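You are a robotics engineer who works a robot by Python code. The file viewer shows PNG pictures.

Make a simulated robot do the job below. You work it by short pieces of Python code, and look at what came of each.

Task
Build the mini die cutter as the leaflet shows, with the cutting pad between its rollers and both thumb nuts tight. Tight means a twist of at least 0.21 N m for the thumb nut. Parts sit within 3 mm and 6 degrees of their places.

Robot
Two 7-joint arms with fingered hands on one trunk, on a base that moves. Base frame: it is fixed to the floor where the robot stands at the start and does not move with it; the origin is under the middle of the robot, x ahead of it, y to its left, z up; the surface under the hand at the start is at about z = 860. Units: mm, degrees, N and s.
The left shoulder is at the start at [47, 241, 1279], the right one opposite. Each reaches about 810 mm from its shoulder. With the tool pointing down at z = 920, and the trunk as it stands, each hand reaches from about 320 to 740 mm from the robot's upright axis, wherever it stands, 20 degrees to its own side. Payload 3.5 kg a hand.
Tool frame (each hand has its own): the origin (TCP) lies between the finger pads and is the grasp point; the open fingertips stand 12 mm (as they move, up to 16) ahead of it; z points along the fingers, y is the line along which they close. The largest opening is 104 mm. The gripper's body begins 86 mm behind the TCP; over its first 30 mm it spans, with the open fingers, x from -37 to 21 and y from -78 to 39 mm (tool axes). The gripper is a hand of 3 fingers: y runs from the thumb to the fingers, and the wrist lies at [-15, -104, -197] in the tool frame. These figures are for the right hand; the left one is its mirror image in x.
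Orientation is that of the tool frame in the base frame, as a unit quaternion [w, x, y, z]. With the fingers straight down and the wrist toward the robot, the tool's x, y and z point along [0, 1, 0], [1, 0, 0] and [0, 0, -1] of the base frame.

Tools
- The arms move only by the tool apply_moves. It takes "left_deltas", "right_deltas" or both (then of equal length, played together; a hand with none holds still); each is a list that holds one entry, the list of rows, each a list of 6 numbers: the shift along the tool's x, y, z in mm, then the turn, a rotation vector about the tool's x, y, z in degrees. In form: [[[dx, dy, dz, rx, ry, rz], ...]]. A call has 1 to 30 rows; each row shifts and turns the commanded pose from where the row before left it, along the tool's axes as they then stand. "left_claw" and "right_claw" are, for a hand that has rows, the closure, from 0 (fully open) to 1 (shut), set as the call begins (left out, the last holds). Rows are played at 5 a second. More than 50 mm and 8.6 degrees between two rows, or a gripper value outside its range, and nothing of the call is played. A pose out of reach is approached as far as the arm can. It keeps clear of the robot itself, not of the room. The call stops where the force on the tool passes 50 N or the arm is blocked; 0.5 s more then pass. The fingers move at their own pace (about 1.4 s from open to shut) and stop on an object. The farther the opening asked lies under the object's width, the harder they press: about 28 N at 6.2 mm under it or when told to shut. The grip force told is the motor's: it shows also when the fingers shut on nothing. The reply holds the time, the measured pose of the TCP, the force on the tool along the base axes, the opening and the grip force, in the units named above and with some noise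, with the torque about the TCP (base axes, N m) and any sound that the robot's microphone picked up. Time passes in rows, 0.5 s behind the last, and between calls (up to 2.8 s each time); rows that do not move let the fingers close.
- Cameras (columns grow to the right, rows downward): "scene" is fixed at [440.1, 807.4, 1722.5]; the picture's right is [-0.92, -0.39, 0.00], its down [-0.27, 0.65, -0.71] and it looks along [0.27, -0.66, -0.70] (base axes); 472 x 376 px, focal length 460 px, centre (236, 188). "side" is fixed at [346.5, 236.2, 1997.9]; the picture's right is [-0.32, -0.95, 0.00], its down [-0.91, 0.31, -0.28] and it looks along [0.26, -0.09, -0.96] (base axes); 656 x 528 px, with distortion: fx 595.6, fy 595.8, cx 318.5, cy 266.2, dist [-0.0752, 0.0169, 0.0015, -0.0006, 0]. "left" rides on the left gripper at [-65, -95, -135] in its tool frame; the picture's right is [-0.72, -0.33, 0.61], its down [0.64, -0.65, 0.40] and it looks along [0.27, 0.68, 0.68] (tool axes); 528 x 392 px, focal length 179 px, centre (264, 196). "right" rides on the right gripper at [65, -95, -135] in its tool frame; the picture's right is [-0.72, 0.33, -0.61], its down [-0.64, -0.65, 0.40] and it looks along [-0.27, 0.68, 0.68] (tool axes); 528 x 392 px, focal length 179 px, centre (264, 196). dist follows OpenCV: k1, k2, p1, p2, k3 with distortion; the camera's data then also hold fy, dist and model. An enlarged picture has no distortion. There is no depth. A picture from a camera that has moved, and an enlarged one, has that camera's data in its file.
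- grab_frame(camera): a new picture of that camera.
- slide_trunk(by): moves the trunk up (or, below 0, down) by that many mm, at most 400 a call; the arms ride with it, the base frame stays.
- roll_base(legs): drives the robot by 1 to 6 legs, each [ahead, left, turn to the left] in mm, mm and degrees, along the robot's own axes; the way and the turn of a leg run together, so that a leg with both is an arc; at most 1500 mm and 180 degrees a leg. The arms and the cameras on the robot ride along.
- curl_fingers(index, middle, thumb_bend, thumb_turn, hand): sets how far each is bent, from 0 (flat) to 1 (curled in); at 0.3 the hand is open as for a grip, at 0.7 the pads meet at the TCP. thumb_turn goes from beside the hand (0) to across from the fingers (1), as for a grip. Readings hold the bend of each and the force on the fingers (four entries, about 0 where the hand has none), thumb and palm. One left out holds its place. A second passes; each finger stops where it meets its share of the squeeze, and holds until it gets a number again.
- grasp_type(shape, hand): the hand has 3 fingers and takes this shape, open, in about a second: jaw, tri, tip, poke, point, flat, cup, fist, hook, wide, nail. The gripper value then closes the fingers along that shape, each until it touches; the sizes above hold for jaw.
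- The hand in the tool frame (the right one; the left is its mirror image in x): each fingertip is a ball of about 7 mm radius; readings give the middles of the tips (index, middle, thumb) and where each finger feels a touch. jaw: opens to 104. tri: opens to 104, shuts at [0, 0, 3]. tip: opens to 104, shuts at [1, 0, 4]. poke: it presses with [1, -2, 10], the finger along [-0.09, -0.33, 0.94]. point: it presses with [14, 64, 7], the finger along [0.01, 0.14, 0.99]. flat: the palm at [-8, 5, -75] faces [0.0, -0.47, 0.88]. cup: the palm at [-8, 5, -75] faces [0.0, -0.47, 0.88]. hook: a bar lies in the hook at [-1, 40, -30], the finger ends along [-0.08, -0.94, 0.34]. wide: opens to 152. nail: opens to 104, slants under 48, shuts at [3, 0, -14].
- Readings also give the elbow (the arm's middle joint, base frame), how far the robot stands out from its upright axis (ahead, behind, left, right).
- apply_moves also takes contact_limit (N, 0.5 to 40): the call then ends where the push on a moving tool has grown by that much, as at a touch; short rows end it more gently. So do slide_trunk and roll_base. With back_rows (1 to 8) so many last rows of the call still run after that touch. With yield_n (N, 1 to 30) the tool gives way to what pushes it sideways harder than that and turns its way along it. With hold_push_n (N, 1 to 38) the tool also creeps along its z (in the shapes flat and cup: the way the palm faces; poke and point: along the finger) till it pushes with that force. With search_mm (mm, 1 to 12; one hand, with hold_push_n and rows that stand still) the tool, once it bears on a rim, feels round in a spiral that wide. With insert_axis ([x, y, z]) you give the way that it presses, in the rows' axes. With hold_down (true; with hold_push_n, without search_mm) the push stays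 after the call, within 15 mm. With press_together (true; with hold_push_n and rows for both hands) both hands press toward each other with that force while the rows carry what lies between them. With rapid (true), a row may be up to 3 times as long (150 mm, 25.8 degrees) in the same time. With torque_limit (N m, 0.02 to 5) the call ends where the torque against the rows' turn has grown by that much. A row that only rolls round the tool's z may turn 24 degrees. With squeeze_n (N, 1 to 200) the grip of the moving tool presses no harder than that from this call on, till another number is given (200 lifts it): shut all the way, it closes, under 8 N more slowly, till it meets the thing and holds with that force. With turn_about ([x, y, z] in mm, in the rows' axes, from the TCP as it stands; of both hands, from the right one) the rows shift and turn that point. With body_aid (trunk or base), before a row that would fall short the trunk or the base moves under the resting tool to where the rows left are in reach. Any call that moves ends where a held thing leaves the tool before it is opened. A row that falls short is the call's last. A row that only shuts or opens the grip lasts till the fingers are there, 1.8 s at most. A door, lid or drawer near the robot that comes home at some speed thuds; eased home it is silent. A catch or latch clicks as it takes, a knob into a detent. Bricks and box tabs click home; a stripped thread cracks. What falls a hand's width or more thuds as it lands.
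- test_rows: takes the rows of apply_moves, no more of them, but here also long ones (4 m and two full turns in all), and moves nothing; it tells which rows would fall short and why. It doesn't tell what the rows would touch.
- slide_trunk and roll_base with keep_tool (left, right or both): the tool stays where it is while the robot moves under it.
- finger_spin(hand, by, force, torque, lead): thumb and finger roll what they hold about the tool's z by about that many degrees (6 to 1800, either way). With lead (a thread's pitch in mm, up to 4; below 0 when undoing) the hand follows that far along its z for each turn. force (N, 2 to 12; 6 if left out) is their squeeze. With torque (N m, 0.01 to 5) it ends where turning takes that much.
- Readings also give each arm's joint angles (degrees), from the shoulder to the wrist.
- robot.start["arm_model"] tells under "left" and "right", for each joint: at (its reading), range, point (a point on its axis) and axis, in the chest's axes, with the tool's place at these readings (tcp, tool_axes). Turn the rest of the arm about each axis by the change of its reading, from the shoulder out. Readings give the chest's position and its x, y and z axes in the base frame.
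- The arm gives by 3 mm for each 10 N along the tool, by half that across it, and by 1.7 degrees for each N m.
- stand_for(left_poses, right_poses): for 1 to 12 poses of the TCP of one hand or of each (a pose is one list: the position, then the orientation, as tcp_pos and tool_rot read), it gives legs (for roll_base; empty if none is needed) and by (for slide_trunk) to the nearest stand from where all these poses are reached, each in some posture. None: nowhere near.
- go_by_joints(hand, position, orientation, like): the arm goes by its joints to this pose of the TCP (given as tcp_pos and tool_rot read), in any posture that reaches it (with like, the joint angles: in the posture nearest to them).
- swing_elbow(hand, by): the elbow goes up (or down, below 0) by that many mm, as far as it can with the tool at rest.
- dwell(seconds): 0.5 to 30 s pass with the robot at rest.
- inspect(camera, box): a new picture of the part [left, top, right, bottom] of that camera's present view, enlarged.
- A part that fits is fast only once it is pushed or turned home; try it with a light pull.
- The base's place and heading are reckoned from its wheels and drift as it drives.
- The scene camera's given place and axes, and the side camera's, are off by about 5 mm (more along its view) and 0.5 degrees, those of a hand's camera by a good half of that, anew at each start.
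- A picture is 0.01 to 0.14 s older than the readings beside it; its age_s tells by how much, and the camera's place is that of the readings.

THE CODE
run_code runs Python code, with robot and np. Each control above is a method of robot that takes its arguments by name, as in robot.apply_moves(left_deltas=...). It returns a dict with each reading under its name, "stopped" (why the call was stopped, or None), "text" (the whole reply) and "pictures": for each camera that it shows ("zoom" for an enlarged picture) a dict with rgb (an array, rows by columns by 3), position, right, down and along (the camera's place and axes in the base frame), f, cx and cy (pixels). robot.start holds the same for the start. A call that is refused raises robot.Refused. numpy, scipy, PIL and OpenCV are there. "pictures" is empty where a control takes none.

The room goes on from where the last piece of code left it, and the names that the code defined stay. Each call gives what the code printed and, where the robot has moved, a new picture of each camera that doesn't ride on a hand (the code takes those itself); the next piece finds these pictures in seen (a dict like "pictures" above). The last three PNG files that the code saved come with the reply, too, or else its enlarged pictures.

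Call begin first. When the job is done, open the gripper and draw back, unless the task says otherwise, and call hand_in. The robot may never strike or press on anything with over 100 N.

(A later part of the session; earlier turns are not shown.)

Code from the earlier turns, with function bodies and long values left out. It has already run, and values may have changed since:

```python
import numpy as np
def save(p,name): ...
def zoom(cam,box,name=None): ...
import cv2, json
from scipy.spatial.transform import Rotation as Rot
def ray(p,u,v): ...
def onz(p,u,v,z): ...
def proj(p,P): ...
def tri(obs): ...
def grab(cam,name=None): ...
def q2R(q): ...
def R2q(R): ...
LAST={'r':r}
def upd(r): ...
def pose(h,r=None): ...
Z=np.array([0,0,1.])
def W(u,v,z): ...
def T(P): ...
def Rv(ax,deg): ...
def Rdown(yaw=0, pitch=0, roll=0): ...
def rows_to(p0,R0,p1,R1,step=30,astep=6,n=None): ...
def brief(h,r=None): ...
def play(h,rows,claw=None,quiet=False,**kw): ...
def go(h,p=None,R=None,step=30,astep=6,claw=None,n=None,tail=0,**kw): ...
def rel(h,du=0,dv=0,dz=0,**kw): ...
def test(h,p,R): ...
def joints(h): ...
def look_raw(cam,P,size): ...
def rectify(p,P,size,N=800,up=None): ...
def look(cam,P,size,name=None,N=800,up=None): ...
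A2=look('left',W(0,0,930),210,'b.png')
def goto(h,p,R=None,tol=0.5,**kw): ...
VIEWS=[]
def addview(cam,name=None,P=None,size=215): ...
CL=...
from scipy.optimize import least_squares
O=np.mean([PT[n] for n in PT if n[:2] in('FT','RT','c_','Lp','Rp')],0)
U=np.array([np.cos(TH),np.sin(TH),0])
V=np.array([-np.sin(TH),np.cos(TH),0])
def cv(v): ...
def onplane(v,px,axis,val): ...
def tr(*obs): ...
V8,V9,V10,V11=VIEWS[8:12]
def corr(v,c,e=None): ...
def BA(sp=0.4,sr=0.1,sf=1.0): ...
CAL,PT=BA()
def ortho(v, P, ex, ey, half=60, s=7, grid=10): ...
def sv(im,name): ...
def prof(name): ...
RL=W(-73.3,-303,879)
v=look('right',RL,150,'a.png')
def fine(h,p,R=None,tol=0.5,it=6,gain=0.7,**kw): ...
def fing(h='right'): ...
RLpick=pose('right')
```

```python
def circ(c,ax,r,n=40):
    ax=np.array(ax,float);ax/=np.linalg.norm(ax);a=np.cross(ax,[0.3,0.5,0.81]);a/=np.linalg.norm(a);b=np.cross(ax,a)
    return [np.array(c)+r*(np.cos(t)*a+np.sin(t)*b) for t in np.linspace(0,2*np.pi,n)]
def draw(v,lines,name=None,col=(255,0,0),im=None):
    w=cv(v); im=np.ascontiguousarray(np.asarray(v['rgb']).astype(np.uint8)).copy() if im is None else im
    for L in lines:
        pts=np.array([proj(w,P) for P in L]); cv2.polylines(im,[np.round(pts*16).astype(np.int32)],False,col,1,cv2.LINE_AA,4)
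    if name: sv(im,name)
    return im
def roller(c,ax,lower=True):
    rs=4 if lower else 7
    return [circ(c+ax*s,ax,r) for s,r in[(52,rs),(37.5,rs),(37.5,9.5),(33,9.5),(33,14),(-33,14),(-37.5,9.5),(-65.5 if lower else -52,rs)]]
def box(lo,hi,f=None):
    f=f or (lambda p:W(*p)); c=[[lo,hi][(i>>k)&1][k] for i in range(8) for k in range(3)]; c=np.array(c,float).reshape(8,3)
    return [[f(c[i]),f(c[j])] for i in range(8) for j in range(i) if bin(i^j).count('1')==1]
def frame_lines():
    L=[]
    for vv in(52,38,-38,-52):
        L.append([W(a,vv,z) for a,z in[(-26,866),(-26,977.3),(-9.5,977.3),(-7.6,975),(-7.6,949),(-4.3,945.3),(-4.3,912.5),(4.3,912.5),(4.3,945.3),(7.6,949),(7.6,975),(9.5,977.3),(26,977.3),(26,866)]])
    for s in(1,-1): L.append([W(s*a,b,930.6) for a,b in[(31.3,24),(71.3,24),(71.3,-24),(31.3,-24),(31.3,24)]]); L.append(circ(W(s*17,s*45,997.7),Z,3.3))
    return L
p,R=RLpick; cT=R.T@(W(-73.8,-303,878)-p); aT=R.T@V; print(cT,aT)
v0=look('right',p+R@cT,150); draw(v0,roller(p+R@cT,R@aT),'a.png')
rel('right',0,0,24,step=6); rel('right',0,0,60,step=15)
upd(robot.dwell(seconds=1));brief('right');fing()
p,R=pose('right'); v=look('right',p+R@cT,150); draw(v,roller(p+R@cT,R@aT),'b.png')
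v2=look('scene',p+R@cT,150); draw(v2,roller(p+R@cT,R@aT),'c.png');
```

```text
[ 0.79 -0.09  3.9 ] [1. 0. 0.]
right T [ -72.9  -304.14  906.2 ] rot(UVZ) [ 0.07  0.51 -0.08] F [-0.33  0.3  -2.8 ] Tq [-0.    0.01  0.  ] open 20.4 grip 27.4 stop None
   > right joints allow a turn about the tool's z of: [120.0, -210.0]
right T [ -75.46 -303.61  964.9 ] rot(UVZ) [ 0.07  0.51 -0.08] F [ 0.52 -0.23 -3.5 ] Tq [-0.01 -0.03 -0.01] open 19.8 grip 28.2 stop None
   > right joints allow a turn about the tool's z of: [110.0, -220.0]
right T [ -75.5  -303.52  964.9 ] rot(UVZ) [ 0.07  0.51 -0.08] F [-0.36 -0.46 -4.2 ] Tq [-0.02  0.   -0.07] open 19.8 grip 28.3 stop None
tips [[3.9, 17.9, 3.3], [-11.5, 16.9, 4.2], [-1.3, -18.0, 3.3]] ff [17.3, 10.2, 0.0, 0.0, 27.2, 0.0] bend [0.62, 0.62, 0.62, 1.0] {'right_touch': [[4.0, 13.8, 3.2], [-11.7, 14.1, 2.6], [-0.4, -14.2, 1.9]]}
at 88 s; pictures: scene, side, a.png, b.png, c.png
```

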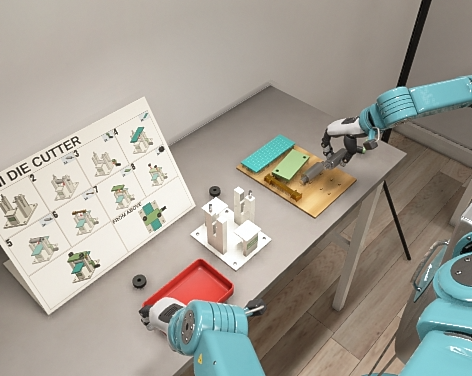

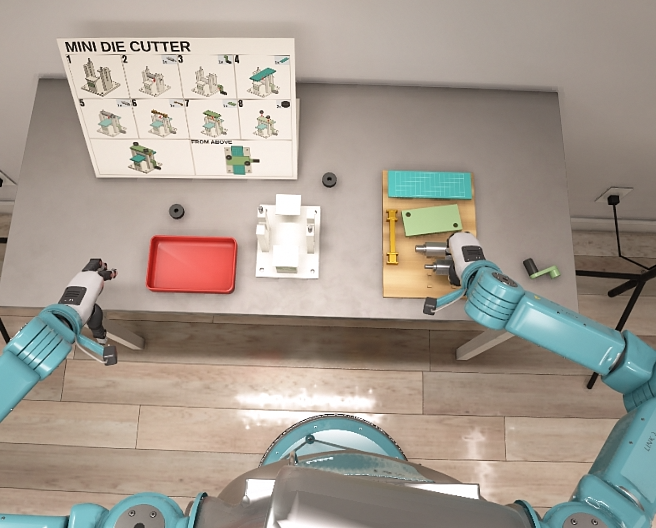

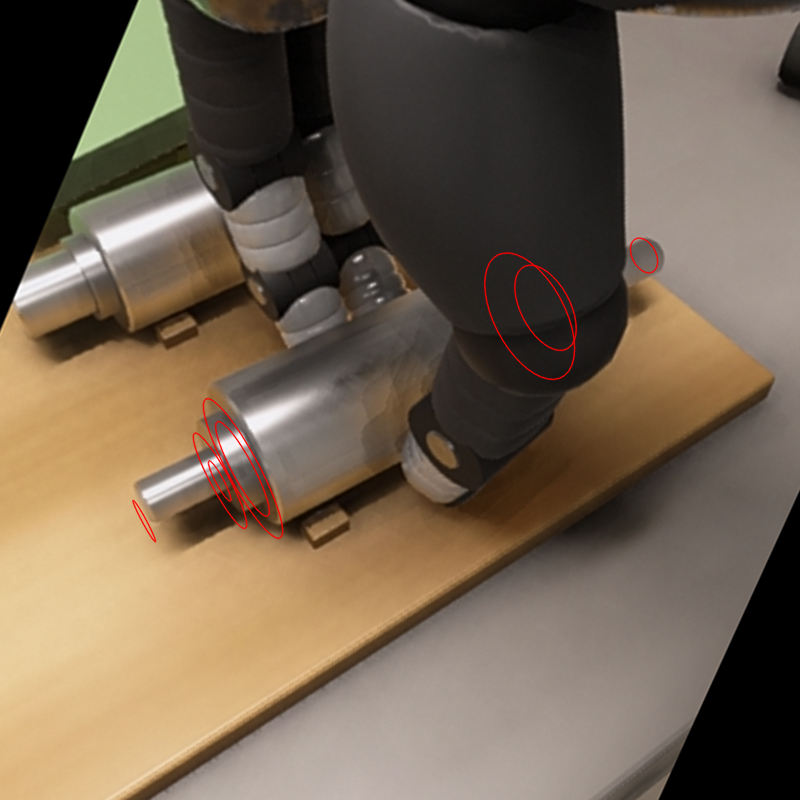

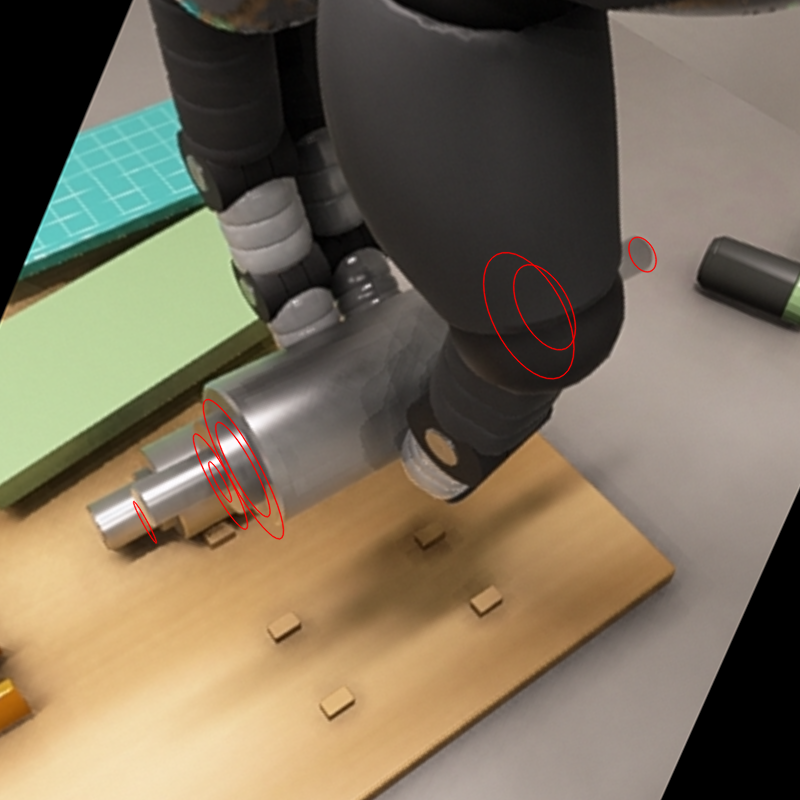

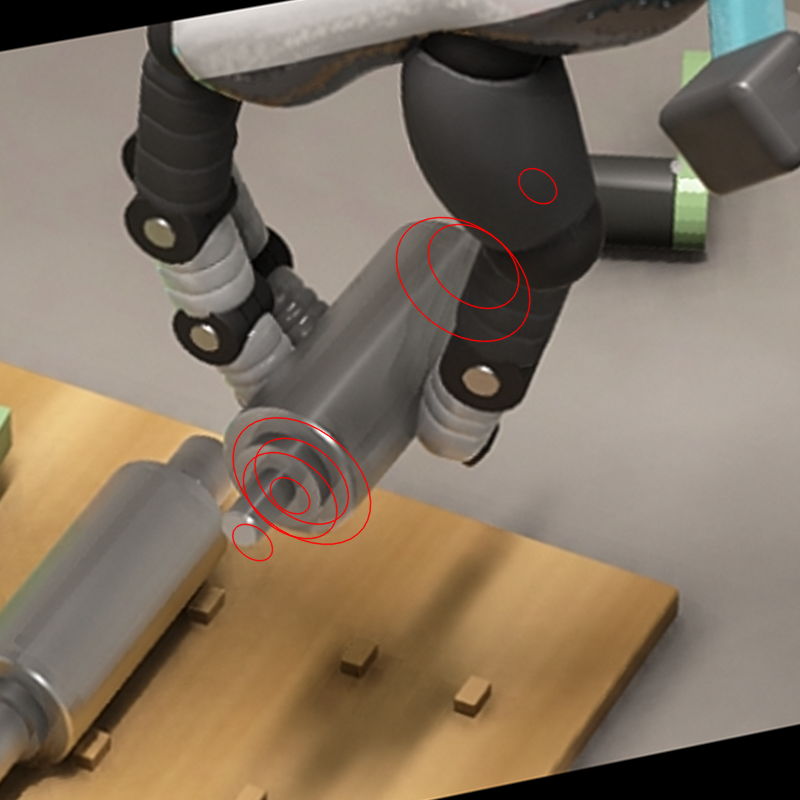

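```python
def handcam(h):
    g=grab(h);p,R=pose(h)
    return dict(pos=R.T@(np.array(g['position'])-p),right=R.T@np.array(g['right']),down=R.T@np.array(g['down']),along=R.T@np.array(g['along']))
HC={h:handcam(h) for h in('left','right')}
def vcam(h,p,R):
    c=HC[h];return dict(position=p+R@c['pos'],right=R@c['right'],down=R@c['down'],along=R@c['along'],f=178.6,cx=264,cy=196)
def tcp_for_cam(h,C,R): return C-R@HC[h]['pos']
pts=[W(0,0,940),W(0,0,1030),W(0,-80,916),W(0,52,980),W(-62,-50,866),W(-62,50,866)]
for C,yaw,pit in[((-200,130,990),-10,-45),((-200,130,990),-20,-45),((-220,90,1000),0,-45),((-220,90,1000),-10,-35),((-220,90,1010),-5,-40)]:
    R=Rdown(yaw,pit);p=tcp_for_cam('left',W(*C),R);w=vcam('left',p,R)
    print(C,yaw,pit,'tcp',T(p),[tuple(proj(w,P).round().astype(int).tolist()) for P in pts])
R=Rdown(-10,-35);test('left',tcp_for_cam('left',W(-220,100,1010),R),R)
```

```text
(-200, 130, 990) -10 -45 tcp [-29.53 166.43 958.64] [(403, 137), (345, 73), (485, 99), (338, 143), (603, 143), (475, 239)]
(-200, 130, 990) -20 -45 tcp [-25.79 136.27 958.64] [(366, 163), (315, 106), (426, 135), (311, 167), (511, 173), (432, 254)]
(-220, 90, 1000) 0 -45 tcp [-58.44 155.48 968.64] [(406, 147), (349, 83), (504, 104), (340, 153), (612, 168), (454, 255)]
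(-220, 90, 1000) -10 -35 tcp [-57.31 127.8  941.06] [(344, 146), (295, 86), (408, 113), (291, 152), (469, 162), (383, 234)]
(-220, 90, 1010) -5 -40 tcp [-56.69 141.44 964.68] [(378, 153), (327, 92), (456, 117), (320, 159), (534, 175), (421, 251)]
every row is in reach
left fingertips at the last pose, as now bent (base frame): [[751.0, 286.0, 981.0], [761.0, 300.0, 980.0], [671.0, 341.0, 914.0]]
at 88 s; pictures: scene, side
```

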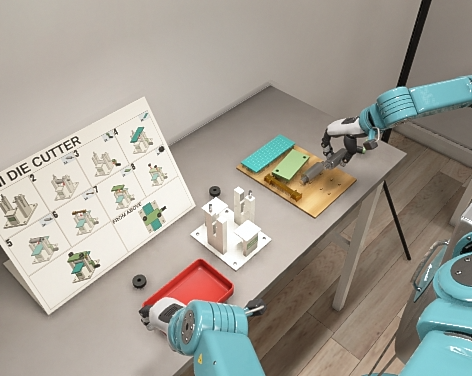

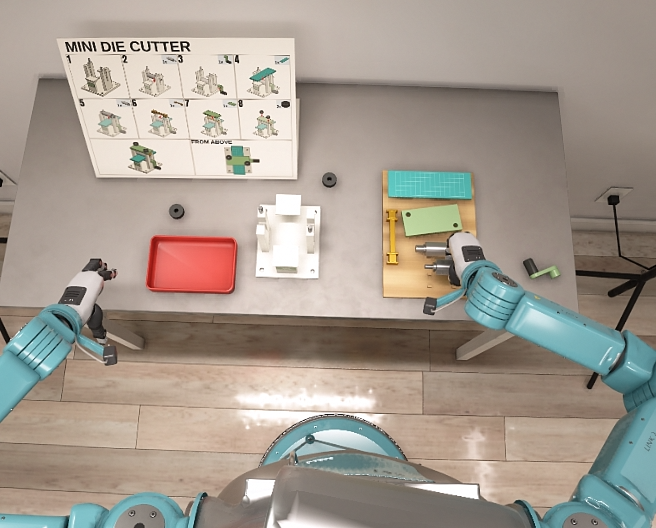

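```python
RLo=Rdown(-3,-42);PLo=tcp_for_cam('left',W(-220,90,1005),RLo);print(T(PLo))
test('left',PLo+Z*40,RLo)
go('left',PLo+Z*40,RLo,claw=0.9);go('left',PLo,RLo,step=15,contact_limit=6);joints('left')
v=addview('left','a.png');draw(v,frame_lines(),'b.png');
```

```text
[-57.1  147.03 965.23]
every row is in reach
left fingertips at the last pose, as now bent (base frame): [[754.0, 301.0, 1040.0], [762.0, 316.0, 1040.0], [676.0, 342.0, 963.0]]
left T [ -59.36  148.53 1004.1 ] rot(UVZ) [ -0.91 -42.06  -2.96] F [-0.07 -0.67  0.8 ] Tq [-0.04 -0.    0.04] open 8.5 grip 0.1 stop None
   > left joints allow a turn about the tool's z of: [300.0, -100.0]
left T [-55.99 145.32 964.6 ] rot(UVZ) [ -1.22 -41.67  -2.93] F [ 0.45 -0.9  -0.3 ] Tq [0.02 0.01 0.01] open 8.5 grip 0.1 stop None
   > left joints allow a turn about the tool's z of: [300.0, -110.0]
left [51.5, 65.9, -92.3, 120.4, -40.4, -58.6, 112.4] elbow [-395.07  382.67 1176.9 ]
at 93 s; pictures: scene, side, a.png, b.png
```

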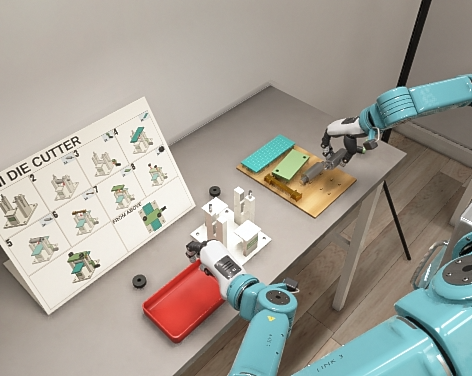

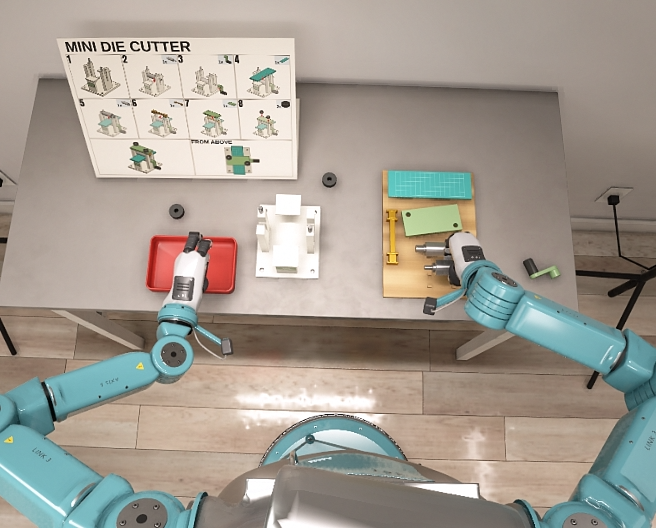

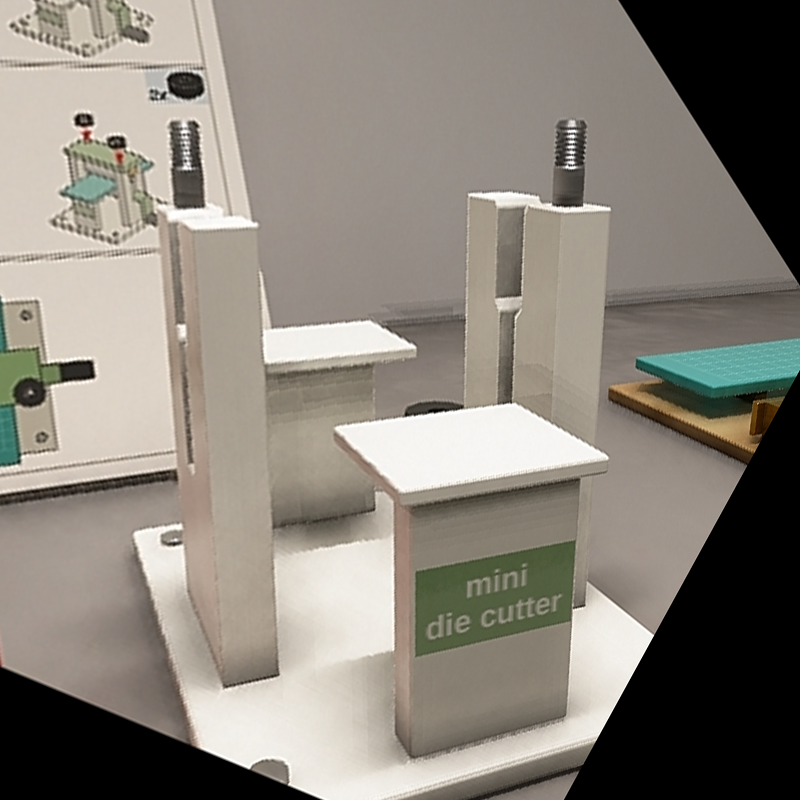

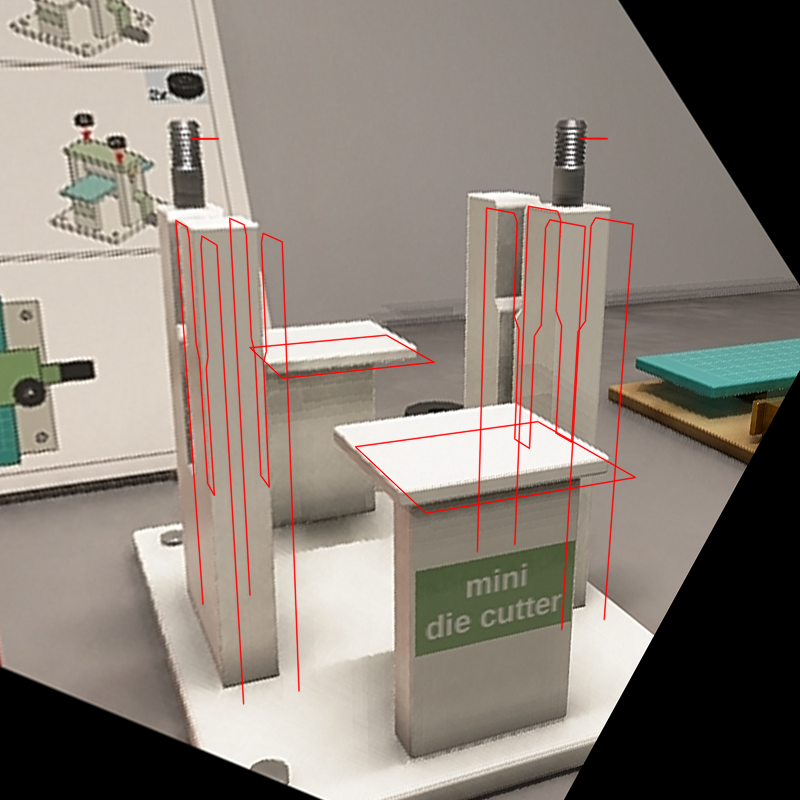

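```python
VIEWS.append(A2)
CL[12]=dict(FT_nl=(403,493),FT_nr=(608,457),FT_fl=(334,427),FT_fr=(514,404),RT_nr=(416,346),RT_fr=(371,321),sL=(184,121),sR=(570,120),Lp_nl=(194,229),Lp_nr=(258,225),Lp_fl=(157,208),Rp_nl=(557,212),Rp_nr=(611,209),Rp_fl=(468,194),Lb_nl=(222,686),Lb_nr=(278,676),Rb_nr=(584,606),c_fl=(172,536),pad_fl=(636,358),pad_nl=(718,385))
CL[13]=dict(FT_nl=(530,541),FT_nr=(668,467),FT_fl=(410,468),FT_fr=(548,402),RT_nr=(390,317),sL=(205,171),Lp_nl=(299,326),Lp_nr=(346,306),Lp_fl=(164,247),Lb_nl=(309,712),Lb_nr=(353,690),c_nl=(410,782),c_nr=(682,611),c_fl=(128,550),c_fr=(388,432))
CAL0,PT0=CAL,PT
def pnp(idx,c0,fixpts):
    def res(c):
        out=[]
        for i in idx:
            w=corr(VIEWS[i],np.r_[c,0])
            out+= [proj(w,fixpts[n])-px for n,px in CL[i].items() if n in fixpts]
        return np.concatenate(out)
    s=least_squares(res,c0,loss='soft_l1',f_scale=2);print(idx,s.x,np.sqrt(np.mean(s.fun**2)));return np.r_[s.x,0]
pnp([13],np.zeros(6),PT);pnp([12,13],np.zeros(6),PT);CAL['left']=pnp([12],np.zeros(6),PT)
goto('right',W(-60,-280,1050),Rdown())
goto('right',W(0,0,1035),Rdown());joints('right');fing()
p,R=pose('right')
def both(P,size,lines=None,n=('a.png','b.png')):
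    vl=look('left',P,size);vr=look('right',P,size)
    for v,k in zip((vl,vr),n): draw(v,lines or [],k)
    return vl,vr
vl,vr=both(W(0,0,1015),170,frame_lines()+roller(p+R@cT,R@aT))
```

```text
[13] [ 3.36  0.52 -1.02 -0.    0.43  0.27] 0.974643781220741
[12, 13] [ 4.63 -1.48 -3.67 -0.44  0.17  0.27] 1.864131422597681
[12] [ 4.04 -0.68 -3.92 -0.19  0.24  0.32] 1.876897144108876
right T [ -59.18 -280.68 1050.3 ] rot(UVZ) [ 0.64  0.12 -0.08] F [ 0.16 -0.69 -3.3 ] Tq [-0.03  0.01 -0.02] open 19.9 grip 28.1 stop None
   > right joints allow a turn about the tool's z of: [130.0, -210.0]
right T [   2.2    -0.51 1035.5 ] rot(UVZ) [-0.19  0.13 -0.08] F [-0.37 -0.14 -2.8 ] Tq [0.02 0.02 0.02] open 19.9 grip 28.1 stop None
   > right joints allow a turn about the tool's z of: [20.0, -90.0]
right [84.3, -12.4, -84.8, 59.9, 42.4, -80.5, 74.4] elbow [-218.39 -270.1  1229.2 ]
tips [[5.9, 17.9, 4.4], [-11.5, 16.9, 4.2], [1.0, -18.2, 2.6]] ff [16.4, 9.6, 0.1, 0.0, 25.9, 0.0] bend [0.62, 0.62, 0.61, 1.0] {'right_touch': [[5.6, 14.3, 2.5], [-12.1, 14.0, 3.3], [0.4, -14.4, 1.6]]}
at 99 s; pictures: scene, side, a.png, b.png
```

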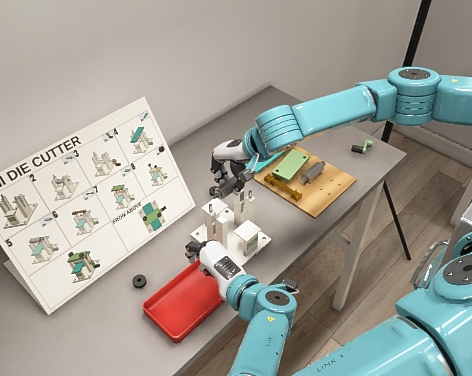

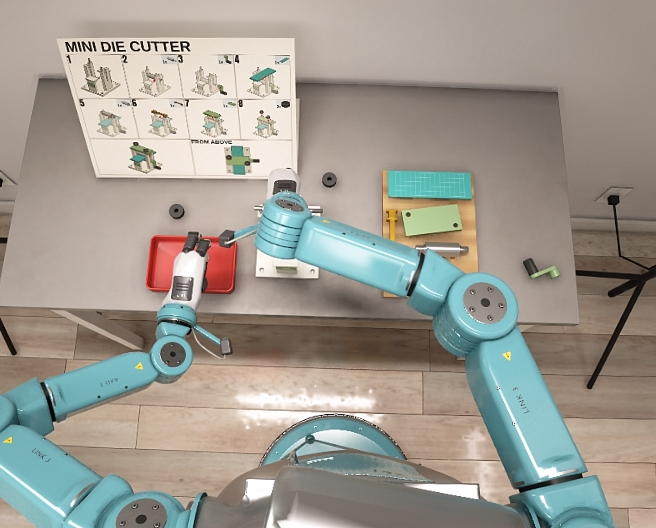

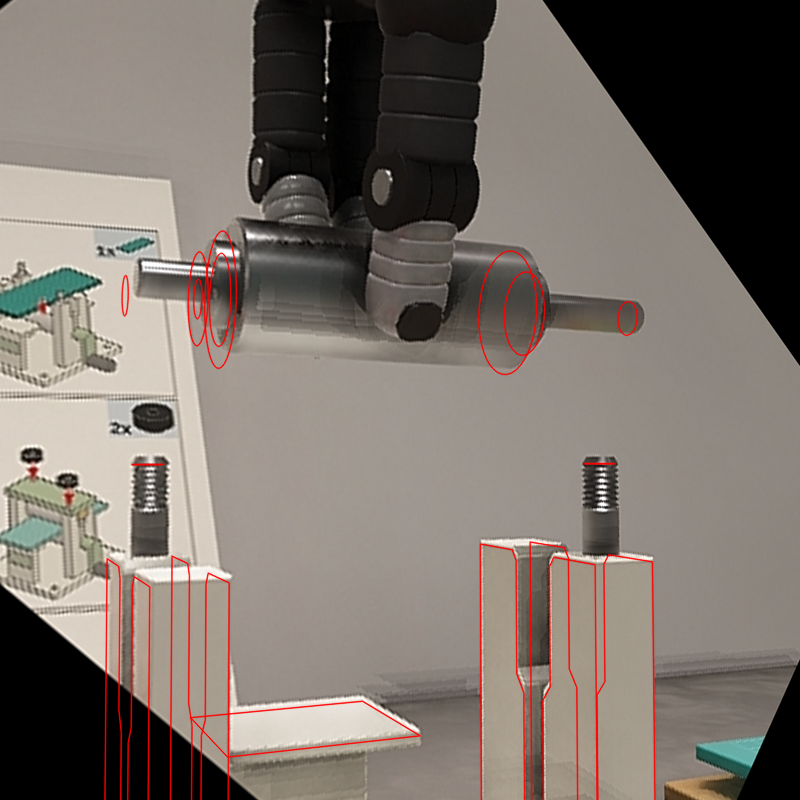

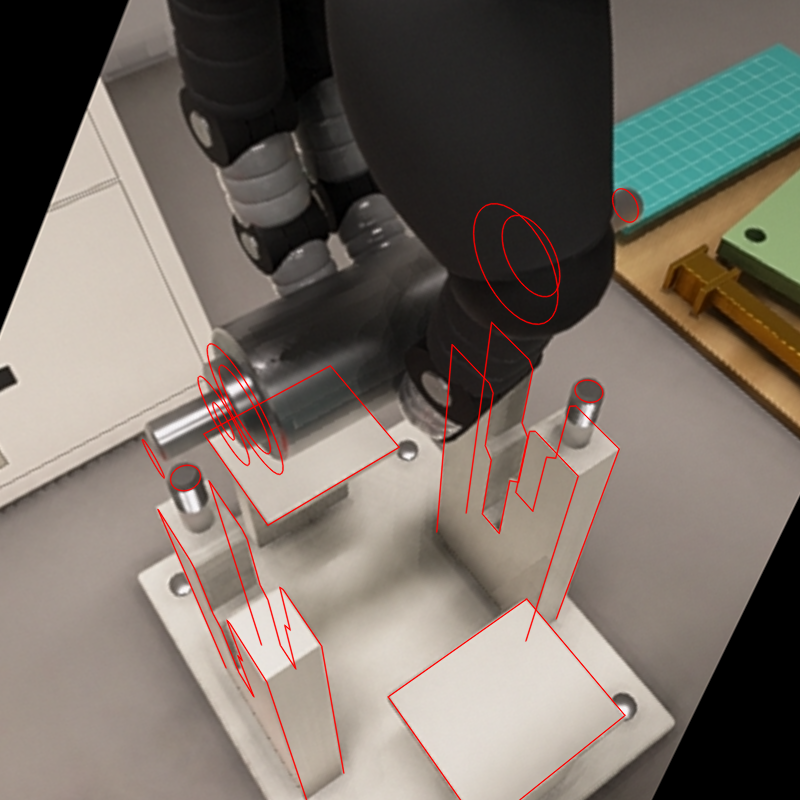

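```python
VIEWS.append(vl);VIEWS.append(vr)
CL[14]=dict(sL=(151,457),sR=(600,457),Lp_nl=(149,582),Lp_nr=(232,577),Lp_fl=(104,563),Rp_nl=(593,562),Rp_nr=(654,559),Rp_fl=(480,541),RT_nr=(422,733),RT_fr=(365,697),pad_fl=(696,742))
CL[15]=dict(sL=(185,477),sR=(588,392),Lp_nl=(269,680),Lp_nr=(321,645),Lp_fl=(157,510),Rp_nl=(580,474),Rp_nr=(620,447),FT_fl=(388,696),FT_fr=(527,599),RT_nl=(268,523),RT_nr=(398,445),c_fr=(407,449),c_nr=(623,706),c_fl=(181,583),hL=(756,235),pad_nl=(630,229),pad_fl=(781,44))
CAL,PT=BA(sf=0.3)
for n,P in PT.items():
    if n[0] in 'cbhnps' or n[:2] in('FT','Lp','Rp','RT'): print(n,T(P))
print(tr((vl,(137,278)),(vr,(155,440))),tr((vl,(637,316)),(vr,(630,206))))
```

```text
0 right 1.36; 1 scene 1.37; 2 right 0.66; 3 right 0.7; 4 right 0.8; 5 side 0.7; 6 right 0.61; 7 right 0.94; 8 right 0.9; 9 scene 1.66; 10 side 1.01; 11 right 0.87; 12 left 1.53; 13 left 0.95; 14 left 1.88; 15 right 44.32; rms 9.931958297351382
[[  0.44  -0.65  -4.38  -0.37  -0.34  -0.17  -0.26]
 [  3.2   -0.71  -3.06  -0.08   0.27   0.21   0.05]
 [-10.72   4.26  28.47   0.07   0.86  -0.16   0.65]
 [  2.88  -3.91   4.38  -0.49   0.11   0.32  -0.1 ]]
[[-0.48  0.6  -0.35  0.07 -0.04  0.01]
 [ 0.33 -0.3   0.18 -0.04  0.06 -0.02]
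 [-0.22 -0.11  0.04 -0.02  0.05  0.04]
 [-0.05 -0.1   0.48 -0.05 -0.05 -0.  ]
 [ 0.21  0.02 -0.09 -0.04 -0.05 -0.02]
 [-0.21  0.2   0.33 -0.06  0.06 -0.  ]
 [ 0.26  0.11  0.14  0.11 -0.1  -0.02]
 [ 0.14  0.01 -0.2   0.02 -0.02 -0.02]
 [-0.53 -0.    0.36 -0.02 -0.04 -0.  ]
 [ 0.1   0.29 -0.17  0.02  0.05  0.02]
 [ 0.17 -0.26 -0.23  0.03  0.01 -0.03]
 [ 0.13 -0.36 -0.46  0.08  0.07  0.02]]
sd [0.64 0.62 0.93 0.08 0.09 0.07 0.2 ] [0.38 0.42 0.86]
FT_fl [-31.21  23.76 932.23]
FT_fr [-31.28 -23.65 932.25]
FT_nl [-71.26  23.62 932.18]
FT_nr [-71.22 -23.48 932.2 ]
Lp_fl [ 26.2   52.03 978.04]
Lp_fr [ 26.3   38.18 978.28]
Lp_nl [-25.66  51.8  978.63]
Lp_nr [-25.69  38.02 978.66]
RT_fl [ 71.83  23.51 931.85]
RT_fr [ 71.38 -24.03 932.66]
RT_nl [ 31.5   23.58 931.97]
RT_nr [ 31.29 -23.9  932.35]
Rp_fl [ 26.03 -37.99 978.61]
Rp_fr [ 25.6  -51.89 979.25]
Rp_nl [-25.63 -37.94 978.61]
Rp_nr [-25.94 -51.78 978.77]
b_nl [-108.25 -187.98  866.1 ]
b_nr [-107.64 -376.45  865.55]
c_fl [ 61.89  50.01 868.54]
c_fr [ 61.59 -50.07 868.32]
c_nl [-61.76  50.19 868.53]
c_nr [-62.13 -49.6  868.51]
hL [  54.96 -235.4   886.79]
hR [  35.84 -329.16  886.35]
nL [ 55.37 229.58 873.29]
nR [131.79 -77.92 875.38]
pad_fl [ 150.97 -197.83  883.07]
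pad_fr [ 151.38 -365.06  882.6 ]
pad_nl [  93.34 -197.2   882.32]
pad_nr [  95.69 -365.84  880.35]
pl_fl [  63.02 -222.58  885.75]
pl_fr [  80.75 -334.34  886.03]
pl_nl [  10.4  -230.73  885.82]
pl_nr [  28.08 -342.63  885.32]
sL [ 17.08  44.77 999.4 ]
sR [-16.89 -44.65 999.41]
(array([   3.79,   50.35, 1036.06]), [0.16, 0.16]) (array([   1.24,  -66.43, 1033.21]), [0.47, 0.47])
at 99 s; pictures: none, as the robot has not moved
```

```python
del CL[15]['pad_fl']; del CL[14]['pad_fl']
CAL,PT=BA(sf=0.3)
for n,P in PT.items():
    if n[0] in 'cbhns' or n[:2] in('FT','Lp','Rp','RT'): print(n,T(P))
a,_=tr((vl,(137,278)),(vr,(155,440)));b,_=tr((vl,(637,316)),(vr,(630,206)));print(a,b,np.linalg.norm(a-b))
ZT=np.mean([PT[n][2] for n in PT if n[:2] in('FT','RT')]);ZP=np.mean([PT[n][2] for n in PT if n[:2] in('Lp','Rp')]);print(ZT,ZP)
def frame_lines():
    L=[];d=ZP-977.3
    for vv in(52,38,-38,-52):
        L.append([W(a,vv,z+d) for a,z in[(-26,866),(-26,977.3),(-9.5,977.3),(-7.6,975),(-7.6,949),(-4.3,945.3),(-4.3,912.5),(4.3,912.5),(4.3,945.3),(7.6,949),(7.6,975),(9.5,977.3),(26,977.3),(26,866)]])
    for s in(1,-1): L.append([W(s*a,b,ZT) for a,b in[(31.3,24),(71.3,24),(71.3,-24),(31.3,-24),(31.3,24)]]); L.append(circ(W(s*17,s*44.8,ZP+21),Z,3.3))
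    return L
ax=W(*a)-W(*b);ax/=np.linalg.norm(ax);c=W(*a)-52*ax
p,R=pose('right');cT=R.T@(c-p);aT=R.T@ax;print(cT,aT)
draw(vl,frame_lines()+roller(c,ax),'a.png');draw(vr,frame_lines()+roller(c,ax),'b.png');
```

```text
0 right 1.35; 1 scene 1.37; 2 right 0.67; 3 right 0.69; 4 right 0.8; 5 side 0.7; 6 right 0.61; 7 right 0.94; 8 right 0.89; 9 scene 1.68; 10 side 0.84; 11 right 0.91; 12 left 1.39; 13 left 0.97; 14 left 1.91; 15 right 0.96; rms 1.0130342753713462
[[  0.11  -0.62  -3.9   -0.39  -0.29  -0.14  -0.1 ]
 [  3.47  -0.93  -3.18  -0.13   0.21   0.26   0.02]
 [-11.     3.9   28.82   0.05   0.88  -0.12   0.67]
 [  2.99  -3.88   4.68  -0.49   0.1    0.36  -0.11]]
[[-0.5   0.6  -0.3   0.07 -0.05  0.01]
 [ 0.31 -0.36  0.21 -0.04  0.05 -0.01]
 [-0.23 -0.12  0.06 -0.02  0.04  0.04]
 [-0.02 -0.08  0.47 -0.05 -0.06 -0.  ]
 [ 0.24  0.01 -0.09 -0.04 -0.05 -0.02]
 [-0.21  0.11  0.33 -0.05  0.05  0.01]
 [ 0.24  0.12  0.11  0.11 -0.06 -0.01]
 [ 0.12  0.03 -0.25  0.02  0.02 -0.03]
 [-0.45  0.02  0.44  0.02 -0.02 -0.01]
 [ 0.16  0.34 -0.12 -0.01  0.05  0.01]
 [ 0.1  -0.37 -0.39  0.01 -0.01  0.01]
 [ 0.12 -0.23 -0.43  0.04  0.04 -0.01]]
sd [0.64 0.62 0.92 0.08 0.09 0.07 0.19] [0.38 0.42 0.86]
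FT_fl [-31.14  23.79 932.08]
FT_fr [-31.24 -23.61 932.07]
FT_nl [-71.17  23.65 932.04]
FT_nr [-71.17 -23.43 932.03]
Lp_fl [ 26.29  52.02 977.89]
Lp_fr [ 26.37  38.17 978.13]
Lp_nl [-25.57  51.79 978.5 ]
Lp_nr [-25.62  38.02 978.52]
RT_fl [ 71.91  23.5  931.69]
RT_fr [ 71.45 -24.02 932.46]
RT_nl [ 31.56  23.57 931.83]
RT_nr [ 31.35 -23.88 932.17]
Rp_fl [ 26.07 -37.97 978.4 ]
Rp_fr [ 25.62 -51.89 979.07]
Rp_nl [-25.6  -37.91 978.42]
Rp_nr [-25.92 -51.75 978.58]
b_nl [-108.28 -187.86  865.8 ]
b_nr [-107.78 -376.31  865.2 ]
c_fl [ 62.05  50.04 868.31]
c_fr [ 61.66 -50.1  868.08]
c_nl [-61.65  50.25 868.38]
c_nr [-62.09 -49.53 868.3 ]
hL [  54.8  -235.46  886.61]
hR [  35.71 -329.15  885.96]
nL [ 55.6  229.78 873.12]
nR [131.82 -77.98 875.17]
sL [ 17.15  44.76 999.25]
sR [-16.86 -44.62 999.21]
[   3.68   50.35 1035.96] [   1.14  -66.33 1033.  ] 116.7466215009472
932.0449797629406 978.4381714003914
[-1.1   0.35  0.86] [ 1.    0.02 -0.03]
at 99 s; pictures: a.png, b.png
```

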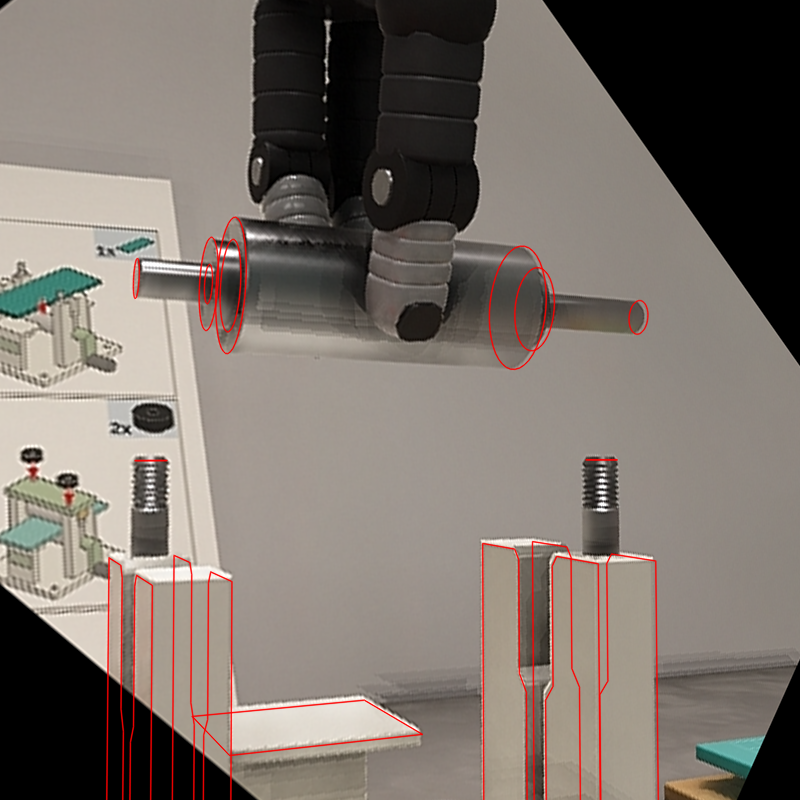

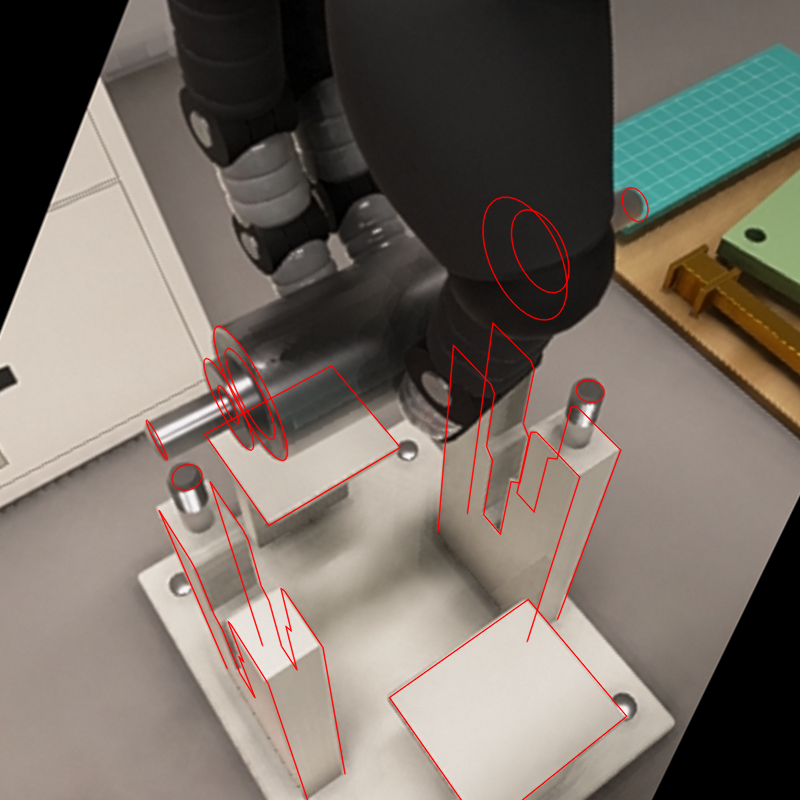

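```python
def align(R0,aT,a):
    b=R0@aT; ax=np.cross(b,a); s=np.linalg.norm(ax)
    return R0 if s<1e-9 else Rot.from_rotvec(ax/s*np.arctan2(s,b@a)).as_matrix()@R0
Rt=align(Rdown(),aT,V)
def place_at(u,v,z): return W(u,v,z)-Rt@cT
go('right',place_at(0,0,1005),Rt,step=10,contact_limit=4)
go('right',place_at(0,0,989),Rt,step=5,contact_limit=3)
fine('right',place_at(0,0,989),Rt,contact_limit=3)
p,R=pose('right');print('roller',T(p+R@cT),T(O+R@aT))
vl,vr=both(W(0,0,985),150,frame_lines()+roller(p+R@cT,R@aT))
```

```text
right T [  -2.28    1.95 1007.3 ] rot(UVZ) [-1.28 -0.24  0.75] F [ 0.57 -0.64 -3.1 ] Tq [-0.01  0.01 -0.02] open 19.8 grip 27.9 stop None
   > right joints allow a turn about the tool's z of: [20.0, -80.0]
right T [ -0.2    0.71 991.4 ] rot(UVZ) [-1.68  0.18  1.16] F [-0.4  -0.37 -3.5 ] Tq [0. 0. 0.] open 19.8 grip 27.8 stop None
   > right joints allow a turn about the tool's z of: [10.0, -80.0]
right T [ -0.28   1.75 990.4 ] rot(UVZ) [-1.75 -0.32  1.83] F [ 0.34 -1.16 -3.7 ] Tq [ 0.01 -0.01  0.  ] open 20.4 grip 28.5 stop None
   > right joints allow a turn about the tool's z of: [10.0, -80.0]
roller [  0.12   0.64 989.57] [-0.01  1.   -0.  ]
at 106 s; pictures: scene, side, a.png, b.png
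```

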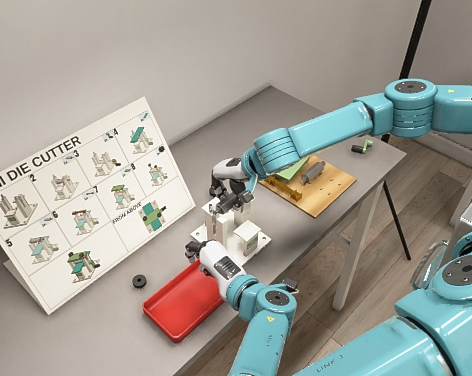

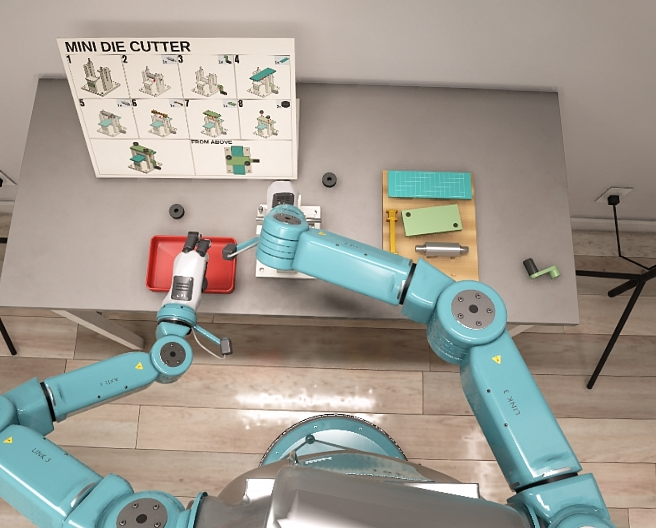

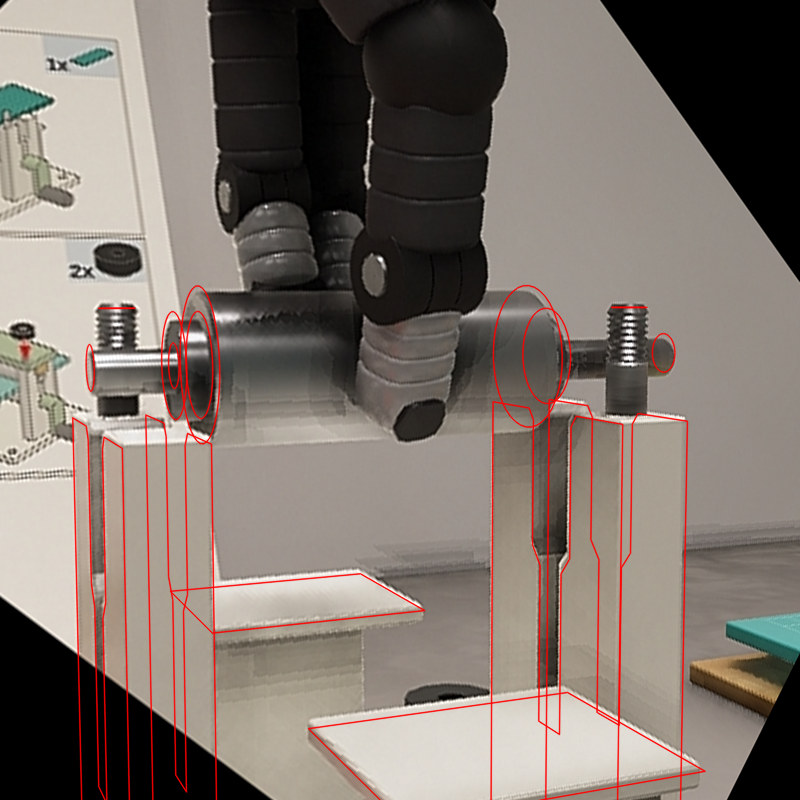

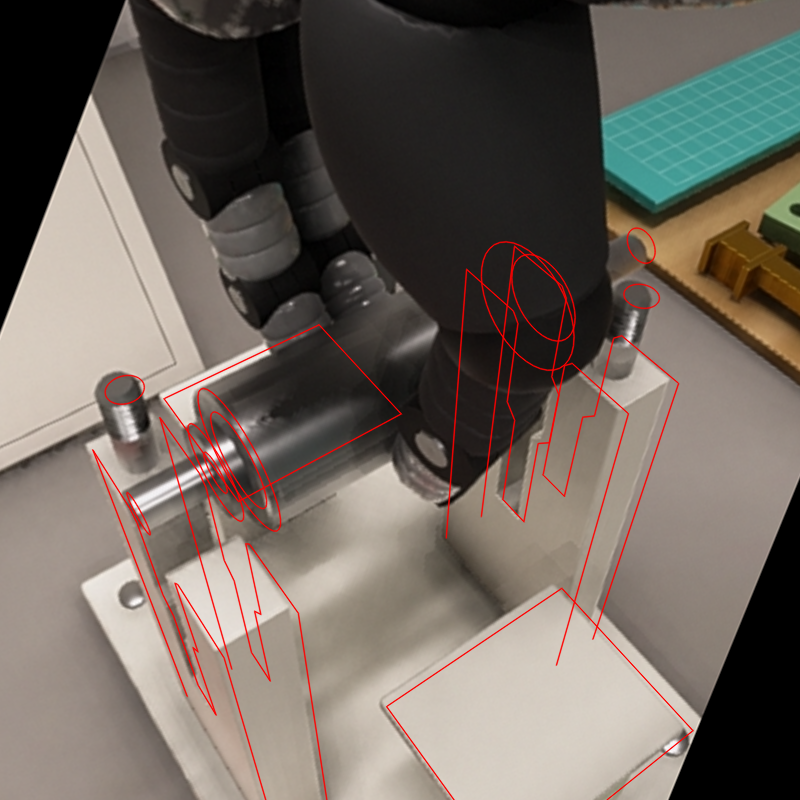

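```python
def settle(t=0.5): upd(robot.dwell(seconds=t))
def part(h='right'):
    p,R=pose(h);print('   part',T(p+R@cT),T(O+R@aT)*57.3)
go('right',place_at(0,0,975),Rt,step=2,contact_limit=3);settle();part();brief('right')
if not LAST['r']['stopped'] and T(pose('right')[0])[2]<979:
    go('right',place_at(0,0,958),Rt,step=3,contact_limit=3);settle();part();brief('right')
p,R=pose('right')
vl,vr=both(W(0,0,960),150,frame_lines()+roller(p+R@cT,R@aT))
```

```text
right T [ -0.21  -0.36 974.5 ] rot(UVZ) [-1.59 -0.29  1.16] F [-0.34  0.62 -4.1 ] Tq [0.04 0.01 0.  ] open 20.4 grip 28.4 stop None
   > right joints allow a turn about the tool's z of: [10.0, -80.0]
   part [  0.25  -1.45 973.67] [ 0.26 57.3  -0.01]
right T [ -0.12  -0.33 974.5 ] rot(UVZ) [-1.65  0.02  0.91] F [-0.19 -0.07 -4.1 ] Tq [-0.04  0.04  0.  ] open 20.4 grip 28.1 stop None
right T [ -0.65   3.   958.4 ] rot(UVZ) [-1.65  0.02  0.91] F [-0.09  0.5  -2.6 ] Tq [-0.02 -0.02 -0.01] open 20.4 grip 28.0 stop None
   > right joints allow a turn about the tool's z of: [10.0, -80.0]
   part [ -0.44   2.03 957.47] [ 0.26 57.3  -0.01]
right T [ -0.81   3.16 958.3 ] rot(UVZ) [-1.65  0.02  0.91] F [ 0.57 -1.49 -4.1 ] Tq [ 0.02  0.02 -0.04] open 20.3 grip 27.5 stop None
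at 110 s; pictures: scene, side, a.png, b.png
```

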